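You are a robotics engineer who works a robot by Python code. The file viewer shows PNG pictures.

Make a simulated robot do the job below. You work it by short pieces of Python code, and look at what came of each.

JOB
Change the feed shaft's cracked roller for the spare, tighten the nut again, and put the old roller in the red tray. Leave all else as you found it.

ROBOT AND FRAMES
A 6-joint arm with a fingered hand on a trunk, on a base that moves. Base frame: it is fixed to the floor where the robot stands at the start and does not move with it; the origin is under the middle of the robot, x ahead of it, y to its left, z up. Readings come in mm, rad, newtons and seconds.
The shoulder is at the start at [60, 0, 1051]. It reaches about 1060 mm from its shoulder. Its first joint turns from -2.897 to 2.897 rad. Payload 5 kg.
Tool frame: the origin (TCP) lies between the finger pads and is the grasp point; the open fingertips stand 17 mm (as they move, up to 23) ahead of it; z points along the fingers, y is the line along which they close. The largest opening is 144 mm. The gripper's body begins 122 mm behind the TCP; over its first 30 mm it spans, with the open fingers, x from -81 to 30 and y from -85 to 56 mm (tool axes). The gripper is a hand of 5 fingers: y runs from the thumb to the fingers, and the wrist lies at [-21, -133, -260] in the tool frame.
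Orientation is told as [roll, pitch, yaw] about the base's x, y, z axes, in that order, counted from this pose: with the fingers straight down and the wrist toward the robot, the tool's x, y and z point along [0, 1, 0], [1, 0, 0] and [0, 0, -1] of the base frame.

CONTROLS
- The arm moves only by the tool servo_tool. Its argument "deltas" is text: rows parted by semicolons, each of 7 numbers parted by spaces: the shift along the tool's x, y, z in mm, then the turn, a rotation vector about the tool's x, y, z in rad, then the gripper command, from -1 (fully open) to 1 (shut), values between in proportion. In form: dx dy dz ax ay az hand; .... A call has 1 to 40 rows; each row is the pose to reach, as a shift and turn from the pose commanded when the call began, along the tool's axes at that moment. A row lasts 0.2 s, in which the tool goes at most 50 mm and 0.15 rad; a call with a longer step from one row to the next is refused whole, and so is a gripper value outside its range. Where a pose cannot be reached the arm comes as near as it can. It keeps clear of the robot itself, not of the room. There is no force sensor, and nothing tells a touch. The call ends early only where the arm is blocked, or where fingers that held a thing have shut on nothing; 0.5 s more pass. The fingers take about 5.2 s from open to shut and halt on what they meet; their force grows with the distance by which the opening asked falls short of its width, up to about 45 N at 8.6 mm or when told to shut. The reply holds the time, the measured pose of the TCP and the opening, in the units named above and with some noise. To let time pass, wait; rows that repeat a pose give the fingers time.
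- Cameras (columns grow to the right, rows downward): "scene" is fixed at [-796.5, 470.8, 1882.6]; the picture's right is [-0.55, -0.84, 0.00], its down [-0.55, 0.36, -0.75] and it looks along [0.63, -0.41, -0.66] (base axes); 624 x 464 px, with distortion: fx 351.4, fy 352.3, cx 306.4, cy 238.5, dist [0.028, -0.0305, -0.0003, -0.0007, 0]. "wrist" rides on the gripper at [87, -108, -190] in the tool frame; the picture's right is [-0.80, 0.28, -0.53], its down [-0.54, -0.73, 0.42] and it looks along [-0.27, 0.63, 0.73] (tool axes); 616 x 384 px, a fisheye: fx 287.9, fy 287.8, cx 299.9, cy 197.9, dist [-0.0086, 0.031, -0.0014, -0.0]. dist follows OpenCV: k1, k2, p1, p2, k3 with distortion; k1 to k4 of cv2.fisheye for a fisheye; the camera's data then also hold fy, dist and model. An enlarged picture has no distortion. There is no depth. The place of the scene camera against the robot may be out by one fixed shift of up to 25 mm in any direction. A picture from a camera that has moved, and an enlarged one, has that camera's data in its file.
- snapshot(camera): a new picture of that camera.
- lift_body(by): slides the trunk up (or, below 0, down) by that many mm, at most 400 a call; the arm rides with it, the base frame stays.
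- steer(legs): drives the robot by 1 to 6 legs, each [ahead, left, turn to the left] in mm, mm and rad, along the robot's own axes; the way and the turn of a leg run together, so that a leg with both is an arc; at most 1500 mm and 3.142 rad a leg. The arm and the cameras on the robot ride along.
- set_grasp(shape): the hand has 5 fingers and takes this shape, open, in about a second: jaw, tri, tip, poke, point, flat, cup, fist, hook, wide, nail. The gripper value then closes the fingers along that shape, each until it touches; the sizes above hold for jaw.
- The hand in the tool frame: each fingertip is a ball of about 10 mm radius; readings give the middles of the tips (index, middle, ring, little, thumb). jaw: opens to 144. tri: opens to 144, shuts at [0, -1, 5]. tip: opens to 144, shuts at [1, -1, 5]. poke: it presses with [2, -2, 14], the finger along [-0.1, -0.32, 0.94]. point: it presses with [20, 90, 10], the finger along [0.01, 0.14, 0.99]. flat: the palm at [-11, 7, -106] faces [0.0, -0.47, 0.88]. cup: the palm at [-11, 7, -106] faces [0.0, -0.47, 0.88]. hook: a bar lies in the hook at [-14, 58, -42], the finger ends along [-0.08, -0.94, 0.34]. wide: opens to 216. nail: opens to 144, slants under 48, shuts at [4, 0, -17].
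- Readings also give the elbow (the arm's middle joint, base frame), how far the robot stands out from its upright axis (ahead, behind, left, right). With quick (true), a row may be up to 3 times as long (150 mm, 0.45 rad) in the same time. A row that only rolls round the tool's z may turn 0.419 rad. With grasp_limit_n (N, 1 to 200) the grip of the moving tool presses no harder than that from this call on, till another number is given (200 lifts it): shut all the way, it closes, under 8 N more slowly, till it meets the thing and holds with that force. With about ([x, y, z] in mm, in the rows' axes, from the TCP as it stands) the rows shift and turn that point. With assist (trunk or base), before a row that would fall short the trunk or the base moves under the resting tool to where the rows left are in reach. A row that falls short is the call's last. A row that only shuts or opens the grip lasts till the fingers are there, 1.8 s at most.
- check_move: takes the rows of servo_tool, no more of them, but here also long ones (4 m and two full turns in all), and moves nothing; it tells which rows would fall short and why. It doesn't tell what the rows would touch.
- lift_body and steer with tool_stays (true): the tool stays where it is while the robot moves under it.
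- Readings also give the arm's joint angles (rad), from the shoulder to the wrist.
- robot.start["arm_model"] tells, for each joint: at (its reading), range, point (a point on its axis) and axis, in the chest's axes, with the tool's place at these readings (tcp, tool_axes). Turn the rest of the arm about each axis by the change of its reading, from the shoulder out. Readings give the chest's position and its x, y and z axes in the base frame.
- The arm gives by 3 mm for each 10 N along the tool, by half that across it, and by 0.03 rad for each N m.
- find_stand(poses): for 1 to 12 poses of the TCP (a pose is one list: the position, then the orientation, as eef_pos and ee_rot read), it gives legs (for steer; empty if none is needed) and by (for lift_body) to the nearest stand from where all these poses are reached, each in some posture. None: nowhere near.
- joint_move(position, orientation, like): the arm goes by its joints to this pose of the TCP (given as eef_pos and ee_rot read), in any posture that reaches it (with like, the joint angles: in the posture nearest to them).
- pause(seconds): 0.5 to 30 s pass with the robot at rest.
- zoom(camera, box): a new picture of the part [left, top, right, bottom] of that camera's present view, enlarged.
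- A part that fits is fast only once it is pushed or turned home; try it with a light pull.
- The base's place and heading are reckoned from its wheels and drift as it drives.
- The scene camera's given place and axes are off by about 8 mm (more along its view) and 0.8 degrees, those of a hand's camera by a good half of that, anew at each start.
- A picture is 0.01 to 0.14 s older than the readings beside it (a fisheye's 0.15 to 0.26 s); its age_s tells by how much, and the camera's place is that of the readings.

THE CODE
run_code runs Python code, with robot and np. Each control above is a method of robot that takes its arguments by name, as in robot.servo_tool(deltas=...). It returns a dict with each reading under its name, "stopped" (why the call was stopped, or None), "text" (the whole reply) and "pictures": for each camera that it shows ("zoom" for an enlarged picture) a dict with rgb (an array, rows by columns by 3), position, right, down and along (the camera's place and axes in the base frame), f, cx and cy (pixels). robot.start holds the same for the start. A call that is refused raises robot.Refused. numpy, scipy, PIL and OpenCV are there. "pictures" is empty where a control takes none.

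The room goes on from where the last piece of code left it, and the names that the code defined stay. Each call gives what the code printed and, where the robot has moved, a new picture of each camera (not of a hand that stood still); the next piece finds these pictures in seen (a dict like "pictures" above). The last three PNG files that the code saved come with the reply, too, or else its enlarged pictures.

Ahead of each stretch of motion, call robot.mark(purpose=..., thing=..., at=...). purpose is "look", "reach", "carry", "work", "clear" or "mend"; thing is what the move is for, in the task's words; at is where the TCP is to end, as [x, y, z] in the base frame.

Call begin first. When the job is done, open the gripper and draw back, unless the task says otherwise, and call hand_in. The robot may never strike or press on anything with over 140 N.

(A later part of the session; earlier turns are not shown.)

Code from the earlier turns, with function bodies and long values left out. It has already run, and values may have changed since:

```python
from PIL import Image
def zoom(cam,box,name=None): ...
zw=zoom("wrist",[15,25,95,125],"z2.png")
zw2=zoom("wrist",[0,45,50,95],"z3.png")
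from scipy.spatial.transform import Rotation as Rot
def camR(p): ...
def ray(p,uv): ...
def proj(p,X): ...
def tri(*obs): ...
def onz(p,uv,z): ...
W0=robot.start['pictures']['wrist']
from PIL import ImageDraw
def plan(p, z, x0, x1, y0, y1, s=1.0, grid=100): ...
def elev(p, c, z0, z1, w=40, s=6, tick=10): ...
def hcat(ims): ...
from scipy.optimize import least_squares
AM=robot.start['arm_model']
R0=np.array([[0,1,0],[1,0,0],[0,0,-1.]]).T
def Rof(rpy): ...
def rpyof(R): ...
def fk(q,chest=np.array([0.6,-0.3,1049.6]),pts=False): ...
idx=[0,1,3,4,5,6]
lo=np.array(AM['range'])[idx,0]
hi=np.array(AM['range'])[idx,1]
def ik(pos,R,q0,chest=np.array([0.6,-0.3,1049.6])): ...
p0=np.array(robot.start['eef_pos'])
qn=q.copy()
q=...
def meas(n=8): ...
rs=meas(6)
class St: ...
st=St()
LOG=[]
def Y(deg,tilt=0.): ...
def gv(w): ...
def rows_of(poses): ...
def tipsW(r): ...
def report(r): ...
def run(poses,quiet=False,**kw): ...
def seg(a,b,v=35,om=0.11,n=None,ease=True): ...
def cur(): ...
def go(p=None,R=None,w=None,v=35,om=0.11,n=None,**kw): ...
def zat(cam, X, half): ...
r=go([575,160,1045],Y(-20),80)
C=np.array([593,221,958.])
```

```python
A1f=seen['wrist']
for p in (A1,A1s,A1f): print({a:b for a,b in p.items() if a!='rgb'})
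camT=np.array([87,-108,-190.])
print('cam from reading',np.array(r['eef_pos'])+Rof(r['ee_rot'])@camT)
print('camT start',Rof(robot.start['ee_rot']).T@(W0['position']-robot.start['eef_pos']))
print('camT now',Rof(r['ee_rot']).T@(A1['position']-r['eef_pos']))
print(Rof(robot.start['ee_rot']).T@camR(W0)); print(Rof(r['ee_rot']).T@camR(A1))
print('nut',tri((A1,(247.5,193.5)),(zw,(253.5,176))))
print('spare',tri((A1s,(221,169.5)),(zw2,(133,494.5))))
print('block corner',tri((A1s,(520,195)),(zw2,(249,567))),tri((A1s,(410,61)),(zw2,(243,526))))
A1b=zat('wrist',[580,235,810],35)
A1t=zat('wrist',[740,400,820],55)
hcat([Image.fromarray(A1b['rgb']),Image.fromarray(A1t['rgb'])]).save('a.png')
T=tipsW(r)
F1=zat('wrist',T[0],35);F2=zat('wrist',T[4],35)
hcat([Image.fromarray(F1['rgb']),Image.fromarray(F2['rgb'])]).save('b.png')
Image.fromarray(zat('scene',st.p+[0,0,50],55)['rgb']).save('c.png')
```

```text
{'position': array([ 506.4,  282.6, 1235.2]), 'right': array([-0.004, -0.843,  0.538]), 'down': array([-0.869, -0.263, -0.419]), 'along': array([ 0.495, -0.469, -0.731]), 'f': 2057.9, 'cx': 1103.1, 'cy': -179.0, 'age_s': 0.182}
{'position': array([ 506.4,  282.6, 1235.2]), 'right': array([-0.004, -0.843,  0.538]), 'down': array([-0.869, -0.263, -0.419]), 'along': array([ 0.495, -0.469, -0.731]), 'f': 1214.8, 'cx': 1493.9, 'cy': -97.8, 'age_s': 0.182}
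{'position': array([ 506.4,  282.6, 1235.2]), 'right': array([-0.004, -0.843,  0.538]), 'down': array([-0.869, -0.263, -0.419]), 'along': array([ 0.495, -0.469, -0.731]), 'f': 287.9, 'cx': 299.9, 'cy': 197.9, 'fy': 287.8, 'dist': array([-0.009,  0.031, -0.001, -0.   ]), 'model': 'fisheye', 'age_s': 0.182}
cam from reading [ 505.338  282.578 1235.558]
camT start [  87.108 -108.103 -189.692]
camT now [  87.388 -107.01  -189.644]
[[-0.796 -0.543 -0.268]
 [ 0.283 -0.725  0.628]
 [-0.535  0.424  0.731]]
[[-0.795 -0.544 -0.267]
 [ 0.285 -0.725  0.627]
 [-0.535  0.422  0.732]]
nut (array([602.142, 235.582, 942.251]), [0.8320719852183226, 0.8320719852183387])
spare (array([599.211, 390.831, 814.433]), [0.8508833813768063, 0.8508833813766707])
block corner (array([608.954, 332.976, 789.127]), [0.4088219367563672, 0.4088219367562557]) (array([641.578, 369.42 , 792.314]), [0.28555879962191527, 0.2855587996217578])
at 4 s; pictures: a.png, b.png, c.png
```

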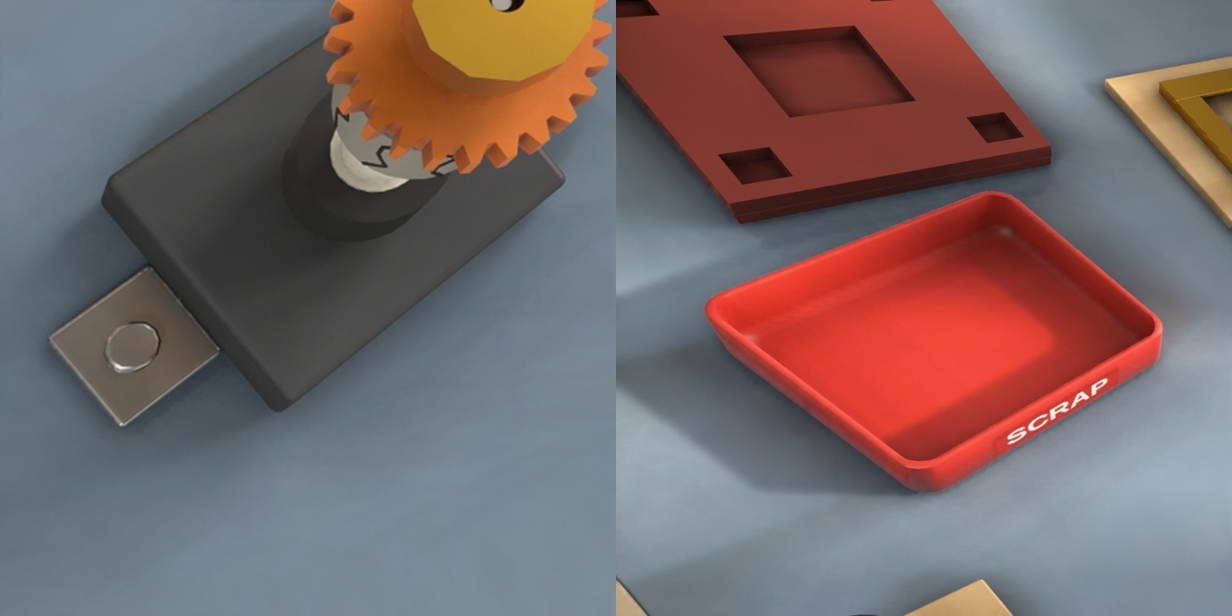

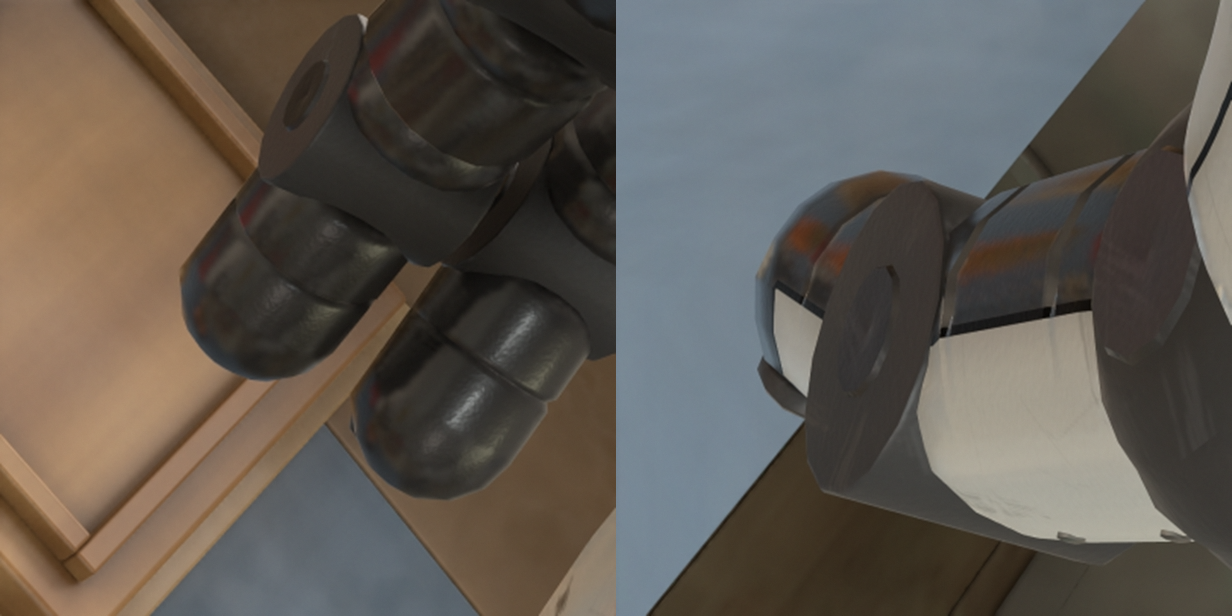

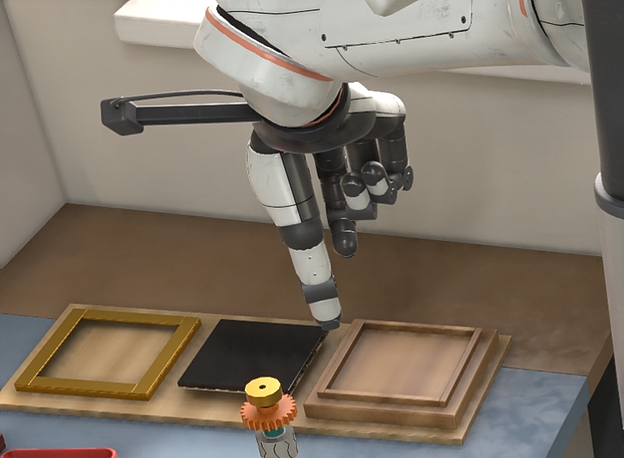

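```python
rA=r
print(proj(F1,T[:2]),F1['f'],proj(F2,T[4]))
A1g=zat('wrist',[870,200,790],55)
robot.mark(purpose="reach",thing="nut",at=[602,235,945])
r=go([601,233,990],Y(-60),56); rB=r
print(r['chest position'],r['chest axes'])
C=np.array([602,235.5,942.])
B1=zat('wrist',C-[0,0,10],35); B1s=zat('wrist',[605,375,800],35); B1t=zat('wrist',[760,420,800],55);B1g=zat('wrist',[870,200,790],55)
B1b=zat('wrist',[595,240,790],35)
T=tipsW(r);FB=zat('wrist',T[:2].mean(0),35)
print(B1['position'],np.array(r['eef_pos'])+Rof(r['ee_rot'])@camT, st.p+st.R@camT)
I=lambda p:Image.fromarray(p['rgb'])
hcat([I(B1),I(B1s)]).save('a.png');hcat([I(B1b),I(FB)]).save('b.png');hcat([I(A1g),I(B1g)]).save('c.png')
```

```text
[[307.893 305.842]
 [479.611 423.979]] 2297.9 [[319.311 284.437]]
t 6.0 pos [600.9, 233.6, 989.2] rot [-0.002, 0.001, -1.044] err [-0.1  0.6 -0.8] [-0.     0.002  0.003] w 55.5 stop None
   tips [[13.5, 38.3, 4.7], [-13.3, 37.8, 5.0], [-34.9, -9.6, -78.7], [-53.2, -10.8, -88.8], [0.2, -38.8, 3.8]]
[1.9, 1.5, 1050.8] [[1.0, 0.0, -0.0009], [0.0, 1.0, -0.0012], [0.0009, 0.0012, 1.0]]
[ 624.4  372.1 1180. ] [ 622.23   370.725 1179.134] [ 622.344  370.031 1180.   ]
at 6 s; pictures: scene, wrist, a.png, b.png, c.png
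```

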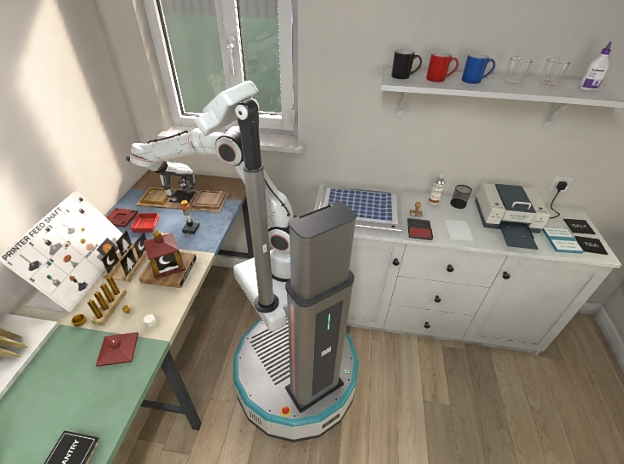

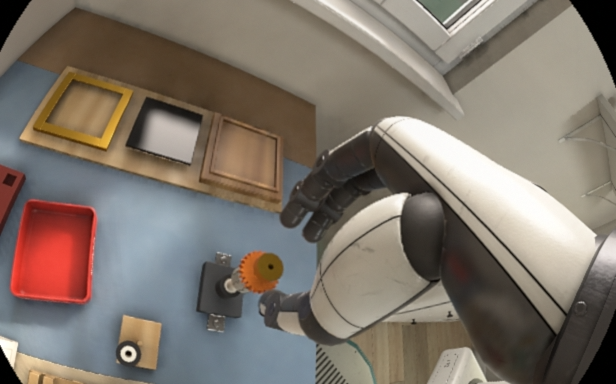

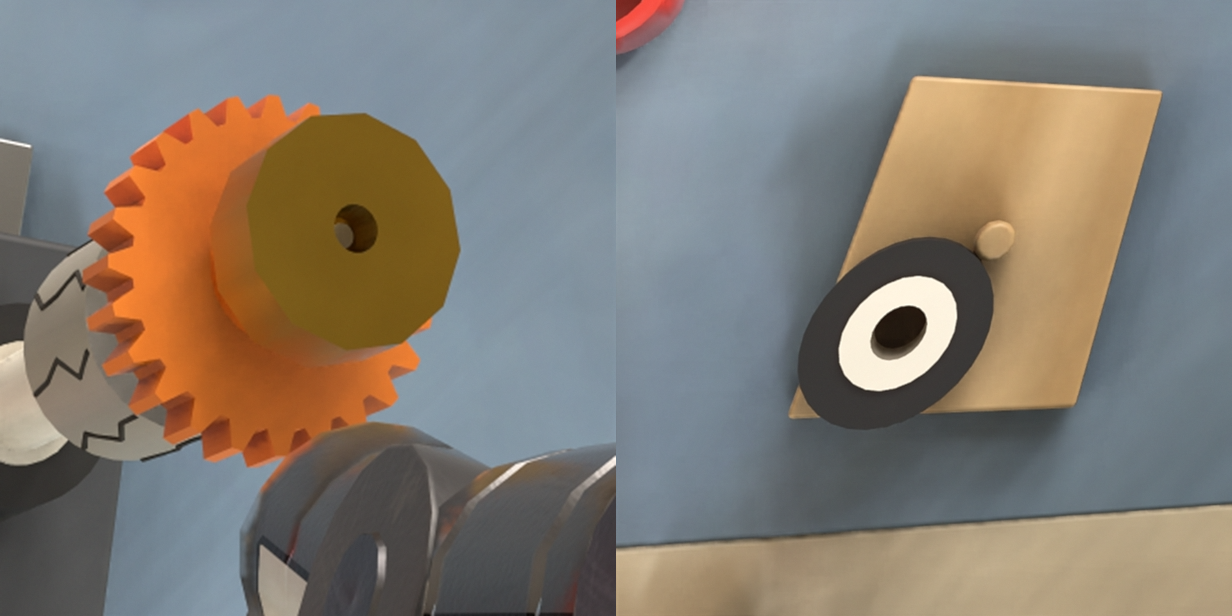

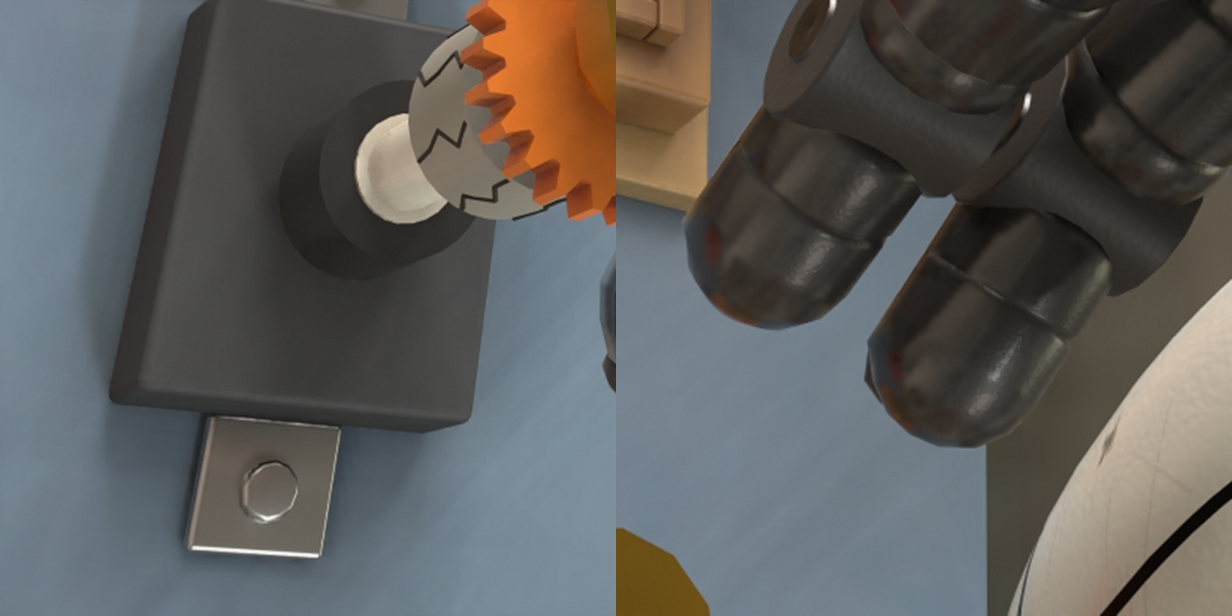

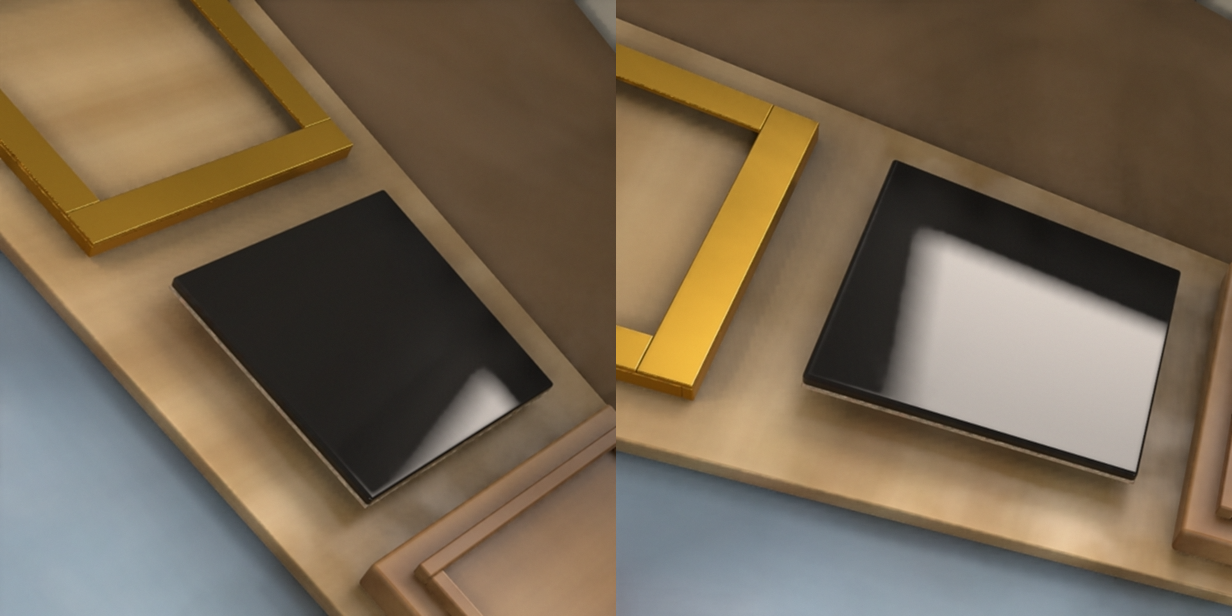

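```python
Rct=Rof([0,0.0003,0]).T@camR(W0); camT=Rof([0,0.0003,0]).T@(W0['position']-np.array([481.7,-198.4,1042.8]))
def toolpose(p):
    R=camR(p)@Rct.T; return p['position']-R@camT,R
for p,rr in ((W0,robot.start),(A1,rA),(B1,rB)):
    tp,tR=toolpose(p); f_=fk(rr['joint angles'],np.zeros(3)); CA=np.array(rr['chest axes']).T
    print(tp,rpyof(tR).round(4),'| read',rr['eef_pos'],rr['ee_rot'],'| fk',CA@f_[0]+rr['chest position'],rpyof(CA@f_[1]))
OBS={ # name: [(picture, uv)]
'nut':[(zw,(253.5,176)),(A1,(247.5,193.5)),(B1,(355.5,228.5))],
'spare':[(zw2,(133,494.5)),(A1s,(221,169.5)),(B1s,(898.5-616,333))],
'bk1':[(zw2,(249,567)),(A1s,(520,195)),(B1s,(1161-616,91))],
'bk2':[(zw2,(243,526)),(A1s,(410,61)),(B1s,(914-616,76))],
'bk3':[(A1s,(263,343)),(B1s,(1075-616,406))],
'peg':[(A1s,(331,181)),(B1s,(994.5-616,240.5))],
'bolt':[(zw,(250,477)),(A1b,(133.5,345)),(B1b,(271,490))],
'tab1':[(zw,(219,461)),(A1b,(49,340)),(B1b,(188,550))],
'tab2':[(zw,(224,500)),(A1b,(122,426)),(B1b,(322,557))],
'bl1':[(A1g,(383,190)),(B1g,(895-616,160))],
'bl2':[(A1g,(552,383)),(B1g,(1180-616,271))],
'g1':[(A1g,(330,119)),(B1g,(773-616,106))],
'g2':[(A1g,(99,202)),(B1g,(652-616,338))],
}
TIPOBS=[(F1,(256,305),np.array(rA['fingertips'][0])),(F1,(427,428),np.array(rA['fingertips'][1])),
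        (FB,(766-616,250),np.array(rB['fingertips'][0])),(FB,(950-616,372),np.array(rB['fingertips'][1]))]
def corr(p,x,d=None):
    q=dict(p); R=camR(p); Rt=R@Rct.T
    R2=R@Rot.from_rotvec(x[3:6]).as_matrix(); q['position']=p['position']+Rt@x[:3]
    if d is not None:
        R2=Rot.from_rotvec(d[3:]).as_matrix()@R2; q['position']=q['position']+d[:3]
    q['right'],q['down'],q['along']=R2.T; return q
def perp(p,uv,X):
    o,d=ray(p,uv); v=X-o; e=v-d*(v@d); a=np.cross(d,p['down']);a/=np.linalg.norm(a);b=np.cross(d,a); return np.array([e@a,e@b])
def BA(usetips=True,sp=0.3,sr=0.0005):
    names=list(OBS); keys=sorted({tuple(p['position']) for n in names for p,uv in OBS[n]})
    X0=np.array([tri(*OBS[n])[0] for n in names]); nk=len(keys)
    def f(v):
        x=v[:6];D=v[6:6+6*nk].reshape(-1,6);X=v[6+6*nk:].reshape(-1,3);res=[x[:3]/3.5,x[3:]/0.006,(D/[sp,sp,sp,sr,sr,sr]).ravel()]
        for n,Xi in zip(names,X):
            for p,uv in OBS[n]: res.append(perp(corr(p,x,D[keys.index(tuple(p['position']))]),uv,Xi)/(0.1 if n.startswith(('nut','spare')) else 0.3))
        if usetips:
            for p,uv,t in TIPOBS:
                tp,tR=toolpose(p); res.append(perp(corr(p,x),uv,tp+tR@t)/1.5)
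        return np.concatenate(res)
    s=least_squares(f,np.r_[np.zeros(6+6*nk),X0.ravel()],x_scale='jac')
    cov=np.linalg.inv(s.jac.T@s.jac); sd=np.sqrt(np.diag(cov))
    print('cal',s.x[:3],s.x[3:6]*1000,'sd',sd[:3],sd[3:6]*1000,'cost',s.cost)
    P={}
    for i,n in enumerate(names): k=6+6*nk+3*i; P[n]=s.x[k:k+3]; print(' ',n,P[n].round(1),sd[k:k+3].round(1))
    return s.x[:6],P
cal0,P=BA(False); 
for p,uv,t in TIPOBS:
    tp,tR=toolpose(p); print(perp(corr(p,cal0),uv,tp+tR@t))
cal,P=BA(True)
```

```text
[ 481.7 -198.4 1042.8] [-0.  0. -0.] | read [481.7, -198.4, 1042.9] [0.0, 0.001, 0.001] | fk [ 481.837 -198.499 1042.399] [ 0.001 -0.    -0.001]
[ 577.417  163.074 1045.555] [-0.005  0.002 -0.35 ] | read [576.4, 163.1, 1045.8] [-0.004, 0.001, -0.351] | fk [ 576.862  162.995 1045.312] [-0.005  0.001 -0.35 ]
[602.701 235.334 989.949] [-0.002  0.003 -1.045] | read [600.9, 233.6, 989.2] [-0.002, 0.001, -1.044] | fk [601.776 233.821 990.96 ] [-0.001  0.001 -1.046]
cal [-5.848  1.416  0.048] [-1.957 -2.525  1.209] sd [1.006 1.239 3.5  ] [2.235 1.692 1.496] cost 38.22646993273474
  nut [601.9 229.9 942.4] [0.9 0.8 3.6]
  spare [598.7 385.3 815.3] [1.  1.2 3.7]
  bk1 [608.2 327.8 789.6] [1.  1.1 3.7]
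  bk2 [641.3 364.7 792.1] [1.  1.1 3.7]
  bk3 [562.8 368.  789.6] [1.1 1.2 3.9]
  peg [602.  366.7 803. ] [1.  1.1 3.9]
  bolt [566.7 262.8 784.7] [1.  1.  3.7]
  tab1 [567.1 278.  781.4] [1.  1.  3.7]
  tab2 [551.5 260.4 781.1] [1.  1.  3.7]
  bl1 [940.1 191.1 802.8] [1.7 0.9 4.2]
  bl2 [872.2 107.9 802.8] [1.3 1.  4.2]
  g1 [976.3 216.6 793.7] [2.  0.9 4.4]
  g2 [886.6 289.5 793.6] [1.6 0.9 4.3]
[-1.347  3.269]
[-1.746  3.788]
[-0.719  4.869]
[-1.342  4.079]
cal [-4.862  2.977 -3.558] [-2.633 -1.928  2.025] sd [0.85  1.088 1.539] [2.177 1.674 1.416] cost 42.23654371799917
  nut [603.4 229.9 946.7] [0.6 0.8 1.3]
  spare [600.4 384.7 820. ] [0.8 1.1 1.4]
  bk1 [609.8 327.5 794.4] [0.8 1.  1.5]
  bk2 [642.8 364.1 796.9] [0.8 1.1 1.5]
  bk3 [564.5 367.6 794.4] [0.9 1.1 1.9]
  peg [603.7 366.3 807.7] [0.8 1.1 1.9]
  bolt [568.3 262.7 789.5] [0.8 0.9 1.4]
  tab1 [568.8 277.8 786.2] [0.8 1.  1.4]
  tab2 [553.1 260.2 785.9] [0.8 1.  1.4]
  bl1 [940.5 190.7 807.5] [1.7 0.9 2.5]
  bl2 [872.8 107.8 807.5] [1.2 1.  2.3]
  g1 [976.7 216.1 798.4] [2.  0.9 2.7]
  g2 [887.3 288.9 798.4] [1.6 0.8 2.6]
at 6 s; pictures: none, as the robot has not moved
```

```python
OBS['bk2']=OBS['bk2'][1:]
cal,P=BA(True,sp=0.6,sr=0.001)
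K=lambda p:corr(p,cal)
zt=P['nut'][2]
hcat([elev(K(zw),onz(K(zw),(253.5,176),zt),860,965,w=30,s=9),elev(K(B1),onz(K(B1),(355.5,228.5),zt),860,965,w=30,s=9)]).save('a.png')
SB=zat('scene',[599,221,975],26); I(SB).save('b.png')
tp,tR=toolpose(B1); print(tR.T@(onz(K(B1),(355.5,228.5),zt)-tp))
V=[(315,116),(364,113.5),(414,141),(450,191),(460,251),(441,307),(398,343),(342,348),(288,320),(253,267),(247,204),(271,149)]
VW=np.array([onz(K(B1),v,zt) for v in V]); c=VW.mean(0); print(c,np.linalg.norm(VW-c,axis=1),np.degrees(np.arctan2(*(VW-c)[:,[1,0]].T)))
```

```text
cal [-4.019  3.505 -3.285] [-2.923 -0.863  2.766] sd [1.173 1.475 1.978] [2.892 2.304 2.209] cost 24.600115931023964
  nut [604.2 230.  946.7] [0.9 1.3 1.6]
  spare [601.4 384.6 820.1] [1.1 1.7 1.8]
  bk1 [610.7 327.4 794.6] [1.1 1.6 1.8]
  bk2 [643.8 364.4 793.6] [1.2 1.7 2.3]
  bk3 [565.5 367.5 794.2] [1.2 1.8 2.2]
  peg [604.7 366.2 807.5] [1.1 1.7 2.2]
  bolt [569.2 262.7 789.7] [1.1 1.5 1.7]
  tab1 [569.7 277.8 786.4] [1.1 1.5 1.7]
  tab2 [554.1 260.3 786.1] [1.1 1.5 1.7]
  bl1 [940.8 190.4 808. ] [2.1 1.4 2.9]
  bl2 [873.2 107.6 807.9] [1.6 1.5 2.8]
  g1 [977.  215.7 798.9] [2.5 1.4 3.2]
  g2 [887.8 288.5 798.7] [2.  1.4 2.9]
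[-1.507  6.19  43.231]
[604.455 229.318 946.702] [13.84  13.941 13.832 14.037 14.118 14.012 13.963 13.955 14.039 14.057 13.855 13.625] [ -14.498  -41.947  -72.197 -103.076 -132.853 -163.138  166.469  136.258  106.091   76.74    47.1     16.211]
at 6 s; pictures: a.png, b.png
```

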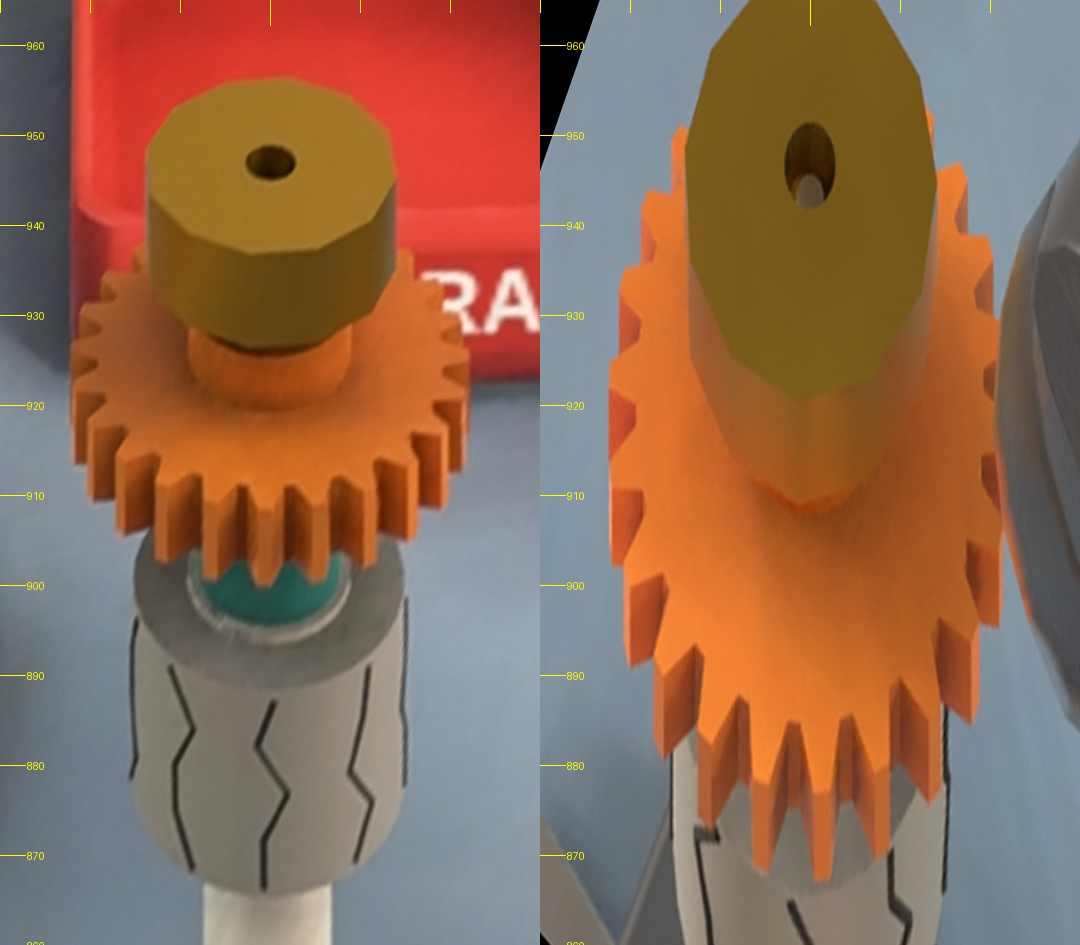

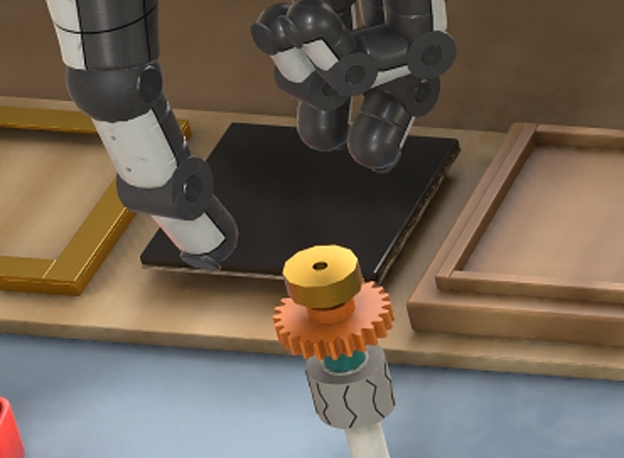

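```python
tp,tR=toolpose(B1); T=tp+np.array(rB['fingertips'])@tR.T
uv=proj(SB,T); print(uv, proj(SB,[604.4,229.4,946.7]), SB['f'])
print(uv-proj(SB,[604.4,229.4,946.7])+[320,265.5])
def overlay(p,pts=(),circles=(),off=(0,0),scale=1,balls=()):
    im=I(p).resize((p['rgb'].shape[1]*scale,p['rgb'].shape[0]*scale),Image.BICUBIC); d=ImageDraw.Draw(im)
    pr=lambda X:(proj(p,X)+off+0.5)*scale-0.5
    for X in pts:
        u,v=pr(X)[0]; d.line([(u-4,v),(u+4,v)],fill=(0,255,0)); d.line([(u,v-4),(u,v+4)],fill=(0,255,0))
    a=np.linspace(0,2*np.pi,73)
    for c,r_ in circles:
        for u,v in pr(np.array(c)+r_*np.c_[np.cos(a),np.sin(a),0*a]): d.ellipse([u-.7,v-.7,u+.7,v+.7],fill=(0,255,0))
    for c,r_ in balls:
        n=c-p['position'];n/=np.linalg.norm(n);e1=np.cross(n,[0,0,1]);e1/=np.linalg.norm(e1);e2=np.cross(n,e1)
        for u,v in pr(c+r_*(np.outer(np.cos(a),e1)+np.outer(np.sin(a),e2)))[::2]: d.ellipse([u-.7,v-.7,u+.7,v+.7],fill=(255,0,255))
    return im
off=np.array([320,265.5])-proj(SB,[604.4,229.4,946.7])[0]
overlay(SB,balls=[(t,9) for t in T],circles=[([604.4,229.4,946.7],14)],off=off,scale=2).save('a.png')
```

```text
[[306.499 153.362]
 [360.462 172.506]
 [265.269  57.724]
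 [296.04   47.542]
 [189.569 264.848]] [[301.911 290.402]] 4203.5
[[324.588 128.459]
 [378.551 147.604]
 [283.358  32.821]
 [314.129  22.64 ]
 [207.658 239.946]]
at 6 s; pictures: a.png
```

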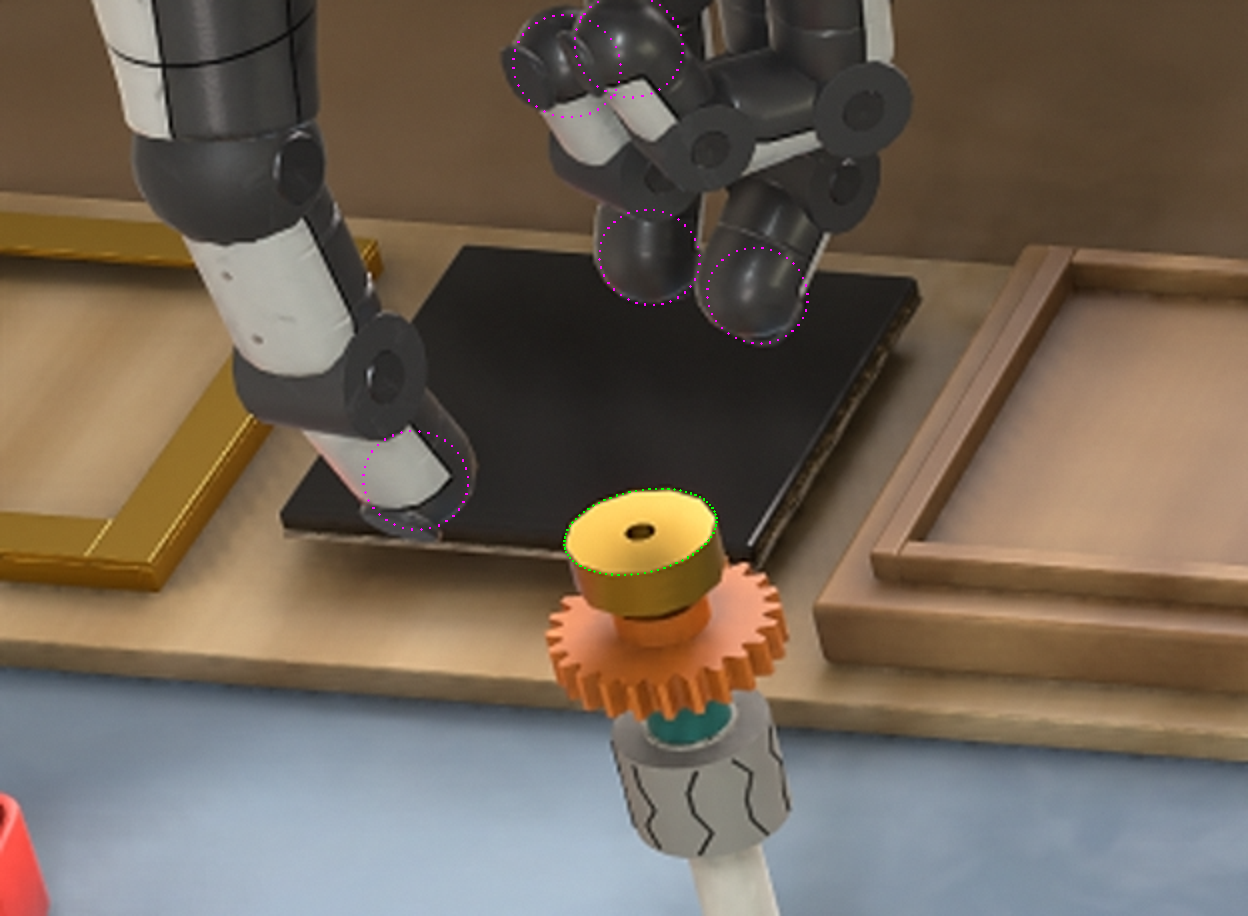

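```python
AX=np.array([602.8,227.0])   # shaft axis in the commanded frame
def at(xy,z,R,o=(0,1.9)): return np.array([xy[0],xy[1],z])-R@np.array([o[0],o[1],0])
robot.mark(purpose="reach",thing="nut",at=list(at(AX,947,Y(-60))))
r=go(at(AX,947,Y(-60)),Y(-60),40,v=12); rC=r
def look(z=None,hw=35,hs=26):
    X=st.p+st.R@np.array([-3,3,8.])
    a=zat('wrist',X+st.R@np.array([6,-3,0.]),hw); b=zat('scene',X+[0,-8,12],hs)
    tp,tR=toolpose(a); print('cam-pose minus cmd',(tp-st.p).round(2),(Rot.from_matrix(tR@st.R.T).as_rotvec()*1000).round(1))
    return a,b
Cw,Cs=look(); hcat([I(Cw),I(Cs)]).save('a.png')
```

```text
t 7.3 pos [601.5, 228.8, 947.3] rot [-0.002, 0.001, -1.044] err [-0.3  0.2  0.3] [-0.     0.002  0.003] w 38.9 stop None
   tips [[12.4, 29.6, 5.8], [-13.1, 29.3, 5.1], [-34.4, -10.0, -78.4], [-51.9, -12.0, -88.3], [-0.3, -30.6, 4.3]]
cam-pose minus cmd [-1.12  1.63 -0.23] [0.9 3.  0.9]
at 7 s; pictures: scene, wrist, a.png
```

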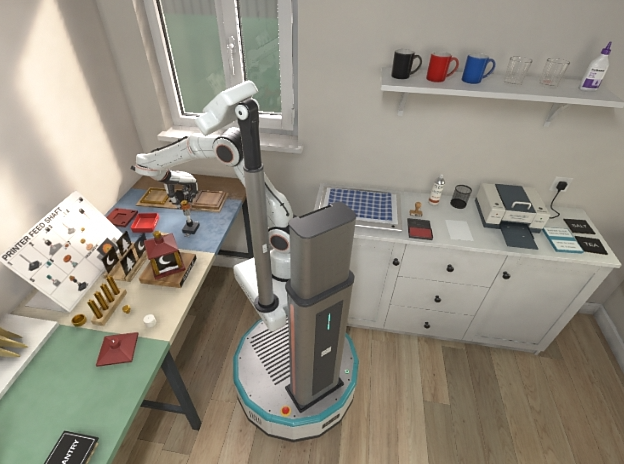

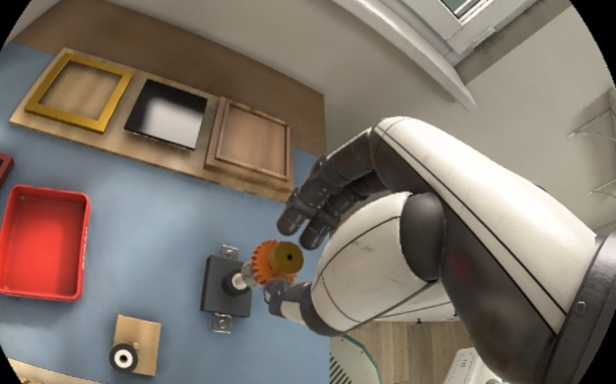

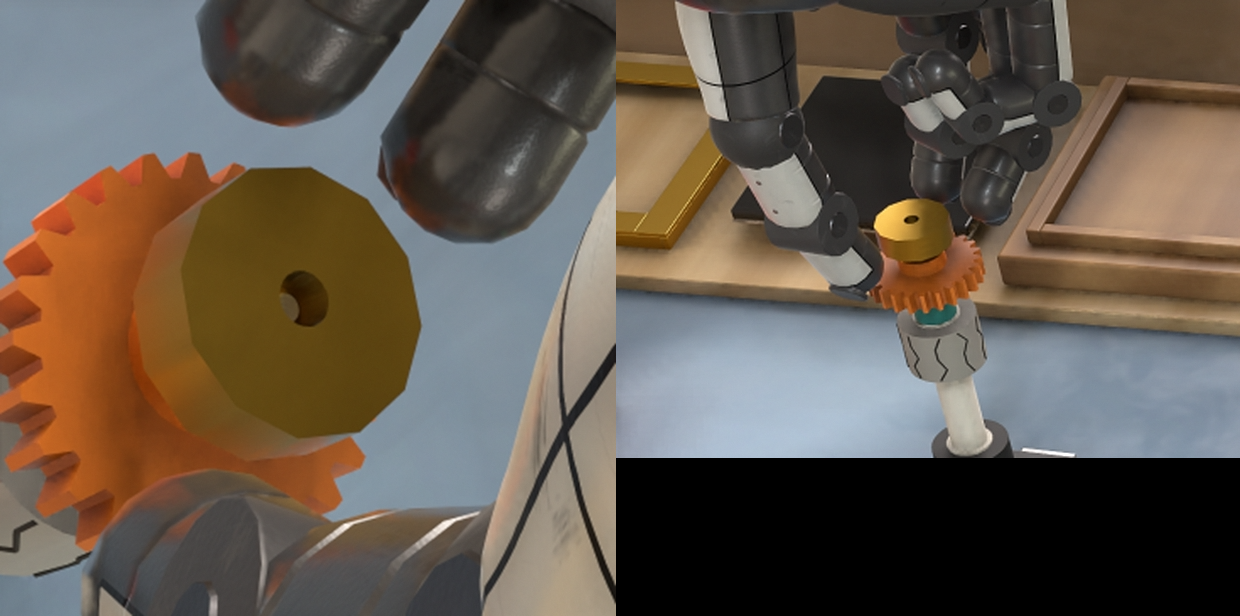

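```python
def TF(p):
    q=dict(p); q['position']=camT+cal[:3]; q['right'],q['down'],q['along']=(Rct@Rot.from_rotvec(cal[3:6]).as_matrix()).T; return q
def CF(p,pose=None):
    pp,R=(st.p,st.R) if pose is None else pose
    q=dict(p); q['position']=pp+R@(camT+cal[:3]); q['right'],q['down'],q['along']=(R@Rct@Rot.from_rotvec(cal[3:6]).as_matrix()).T; return q
n_t=onz(TF(Cw),(303.5,298.5),0.3); print(n_t, onz(TF(B1),(355.5,228.5),43.3))
if np.linalg.norm(n_t[:2]-[0,1.9])<1.5:
    robot.mark(purpose="work",thing="nut",at=list(st.p))
    r=run([(st.p,st.R,0)],grasp_limit_n=25); rD=r
    Dw,Ds=look(); hcat([I(Dw),I(Ds)]).save('a.png'); print(r['text'])
```

```text
[1.785 1.758 0.3  ] [-1.532  6.223 43.3  ]
at 7 s; pictures: none, as the robot has not moved
```

```python
AX=AX+(st.R@np.array([1.4,0,0]))[:2]
p=at(AX,947,st.R)
robot.mark(purpose="work",thing="nut",at=list(p))
r=run([(p,st.R,36),(p,st.R,0)],grasp_limit_n=25); rD=r
Dw,Ds=look(); hcat([I(Dw),I(Ds)]).save('a.png'); print(r['text'])
```

```text
t 9.2 pos [602.4, 228.5, 945.4] rot [0.0, -0.002, -1.048] err [-0.7 -0.8 -1.6] [-0.002 -0.001 -0.001] w 17.0 stop None
   tips [[12.3, 15.6, 6.4], [-13.0, 18.6, 4.9], [-34.9, -8.8, -85.5], [-50.7, -10.4, -95.4], [0.7, -19.7, 4.3]]
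cam-pose minus cmd [1.1  1.35 0.12] [-1.3  0.3 -1.2]
time_s: 9.2
eef_pos: [602.4, 228.5, 945.4]
ee_rot: [0.0, -0.002, -1.048]
width: 17.0
shape: tri
fingertips: [[12.3, 15.6, 6.4], [-13.0, 18.6, 4.9], [-34.9, -8.8, -85.5], [-50.7, -10.4, -95.4], [0.7, -19.7, 4.3]]
joint angles: [-0.63, 0.424, 0.0, 1.613, -1.117, 1.503, 1.504]
elbow: [205.4, 108.0, 1357.8]
joints allow a turn about the tool's z of: [1.571, -1.222]
trunk travel left (down, up): [-460.0, 130.0]
robot x, y, heading: [-0.2, 1.2, 0.003]
stands out: [659.0, 319.0, 401.0, 319.0]
chest position: [2.2, 1.4, 1050.7]
chest axes: [[1.0, -0.0001, -0.0011], [0.0001, 1.0, -0.0011], [0.0011, 0.0011, 1.0]]
at 9 s; pictures: scene, wrist, a.png
```

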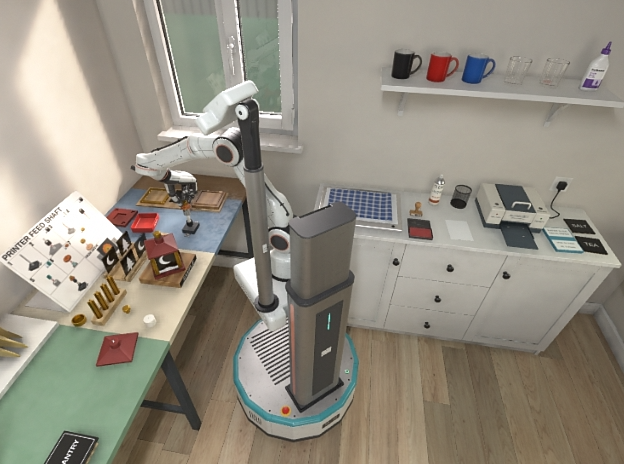

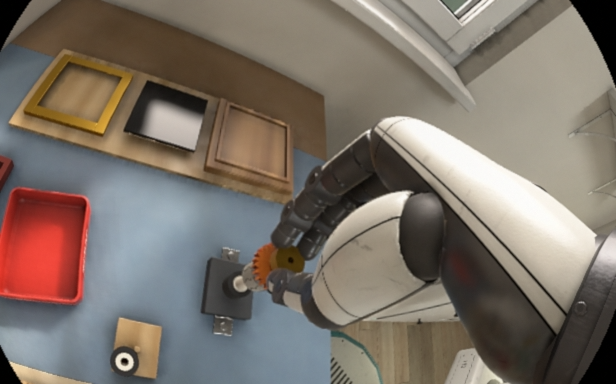

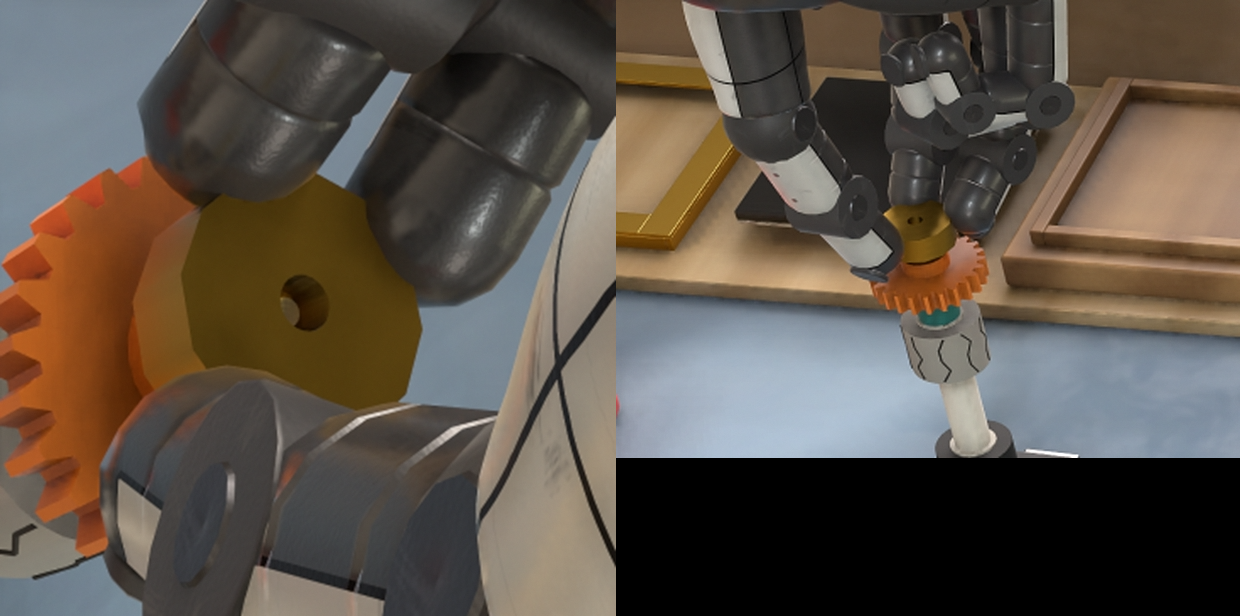

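```python
print(onz(TF(Dw),(304.5,303),0.0))
for dz in (0,-100,-200,-250,-300):
    ch=np.array([2,1.4,1050.7+dz])
    for X in ([603,228,947],[601,383,815],[560,110,800],[760,420,830]):
        q=np.array(rD['joint angles']); out=[]
        for y in range(-100,141,10):
            q,e,sv=ik(np.array(X),Y(y),q,ch); out.append((y,e,sv,q[5]))
        ok=[o for o in out if o[1]<0.1]
        print(dz,X,'range',ok[0][0],ok[-1][0],len(ok),'min sv',round(min(o[2] for o in ok if -70<=o[0]<=100)),'min q5',round(min(o[3] for o in ok),2))
def turnposes(y0,y1,z0,z1,o,w,step=8.0):
    n=int(np.ceil(abs(y1-y0)/step)); 
    return [(at(AX,z0+(z1-z0)*k/n,Y(y0+(y1-y0)*k/n),o),Y(y0+(y1-y0)*k/n),w) for k in range(1,n+1)]
print(robot.check_move(deltas=rows_of(turnposes(-60,115,947,947.5,(0,1.9),0)))['text'])
```

```text
[-0.078 -0.303  0.   ]
0 [603, 228, 947] range -100 140 25 min sv 48 min q5 0.41
0 [601, 383, 815] range -100 140 25 min sv 21 min q5 0.17
0 [560, 110, 800] range -100 140 23 min sv 18 min q5 -1.7
0 [760, 420, 830] range -40 80 13 min sv 27 min q5 0.52
-100 [603, 228, 947] range -100 130 24 min sv 77 min q5 0.69
-100 [601, 383, 815] range -100 140 25 min sv 50 min q5 0.4
-100 [560, 110, 800] range -100 130 24 min sv 26 min q5 0.23
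-100 [760, 420, 830] range -30 80 12 min sv 20 min q5 0.73
-200 [603, 228, 947] range -90 130 23 min sv 69 min q5 0.98
-200 [601, 383, 815] range -80 140 23 min sv 52 min q5 0.66
-200 [560, 110, 800] range -100 130 24 min sv 57 min q5 0.54
-200 [760, 420, 830] range -20 60 9 min sv 31 min q5 0.99
-250 [603, 228, 947] range -80 120 21 min sv 53 min q5 1.12
-250 [601, 383, 815] range -80 130 22 min sv 38 min q5 0.79
-250 [560, 110, 800] range -100 120 23 min sv 70 min q5 0.69
-250 [760, 420, 830] range -10 50 7 min sv 27 min q5 1.15
-300 [603, 228, 947] range -70 110 19 min sv 29 min q5 1.28
-300 [601, 383, 815] range -70 120 20 min sv 15 min q5 0.93
-300 [560, 110, 800] range -100 120 23 min sv 83 min q5 0.84
-300 [760, 420, 830] range 10 40 4 min sv 13 min q5 1.38
every row is in reach
fingertips at the last pose, as now bent (base frame): [[586.0, 235.0, 942.0], [609.0, 248.0, 943.0], [641.0, 232.0, 1034.0], [655.0, 239.0, 1043.0], [612.0, 208.0, 944.0]]
at 9 s; pictures: scene, wrist
```

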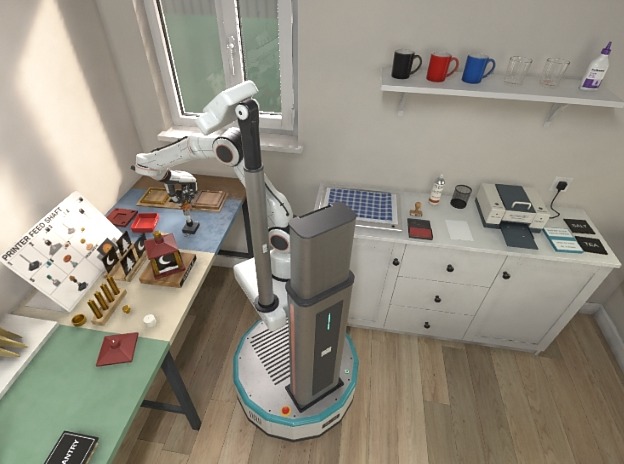

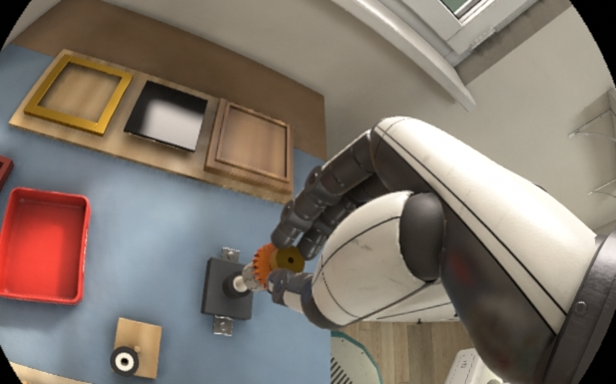

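```python
Tt=np.array(rD['fingertips'])
a=overlay(TF(Dw),balls=[(t,8.7) for t in Tt[[0,1,4]]],circles=[([-0.08,-0.3,0],14)])
Tc=np.array(rC['fingertips'])
b=overlay(TF(Cw),balls=[(t,8.7) for t in Tc[[0,1,4]]],circles=[(n_t,14)])
hcat([a,b]).save('a.png')
Ds2=zat('scene',[603,222,960],14)
N=np.array([604.4,229.4,946.7]); off2=off*Ds2['f']/SB['f']
TW=N+(Tt-[-0.08,-0.3,0])@st.R.T
overlay(Ds2,balls=[(t,8.7) for t in TW],circles=[(N,14)],off=off2,scale=2).save('b.png')
```

```text
at 9 s; pictures: a.png, b.png
```

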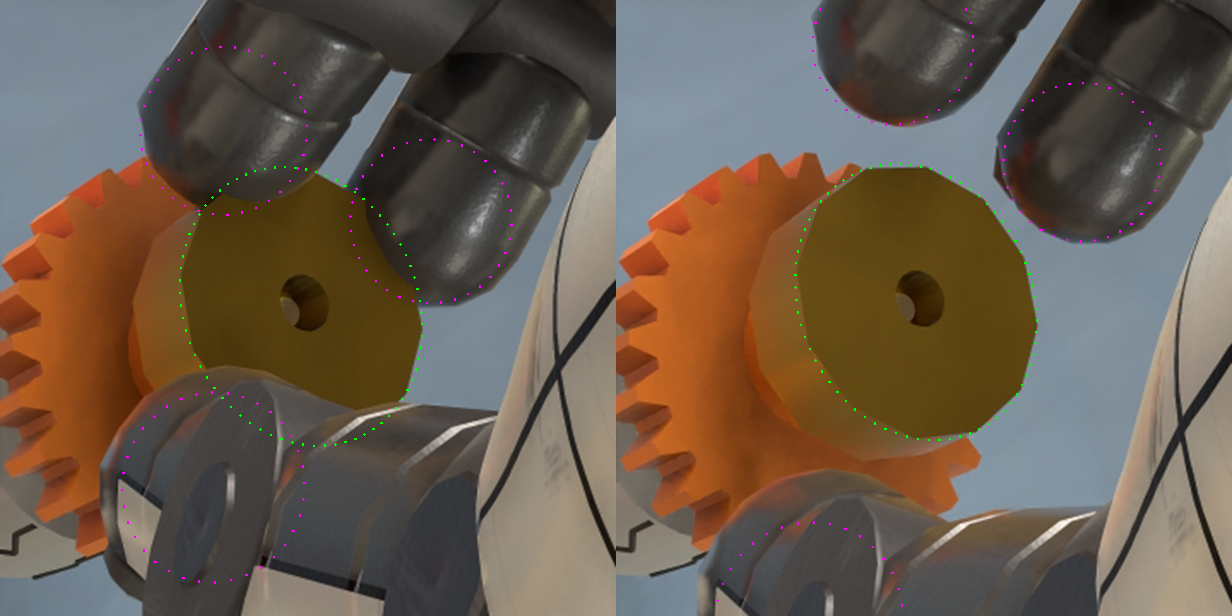

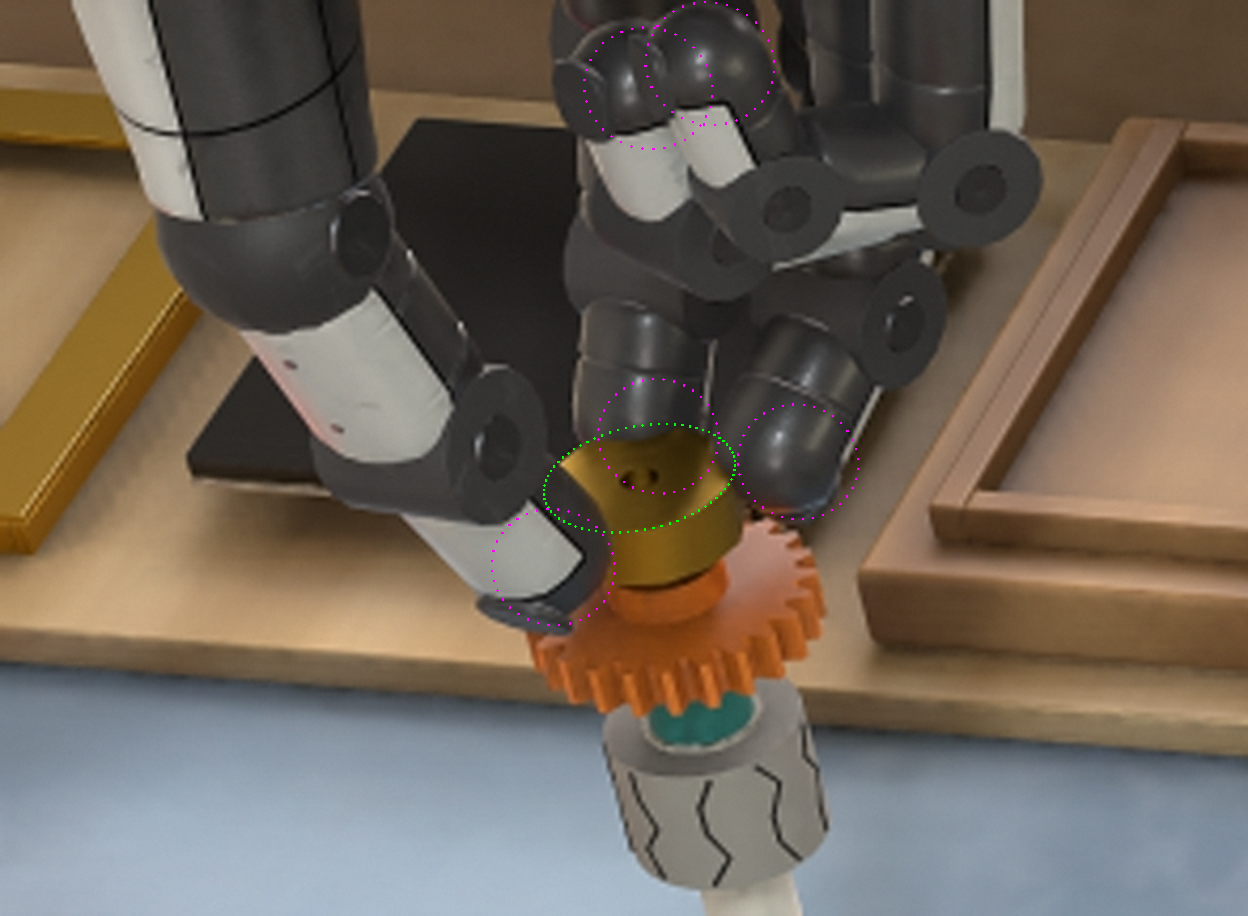

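```python
o=(-1.3,1.3); AX=(st.p+st.R@np.array([o[0],o[1],0]))[:2]; print(AX)
robot.mark(purpose="work",thing="nut",at=list(at(AX,947,Y(115),o)))
r=run(turnposes(-60,-40,947,947,o,0,step=5)); rE=r
Ew,Es=look(hs=16); hcat([I(Ew),I(Es)]).save('a.png')
```

```text
[602.587 227.57 ]
t 10.3 pos [601.3, 227.4, 947.5] rot [-0.002, -0.003, -0.708] err [-1.1 -2.   0.5] [-0.003 -0.001 -0.01 ] w 16.2 stop None
   tips [[12.6, 17.0, 6.4], [-13.1, 16.8, 4.9], [-35.9, -6.2, -93.9], [-52.4, -6.2, -100.1], [5.5, -19.6, 4.4]]
cam-pose minus cmd [-0.14  0.28 -0.71] [-3.   1.8 -9.8]
at 10 s; pictures: scene, wrist, a.png
```

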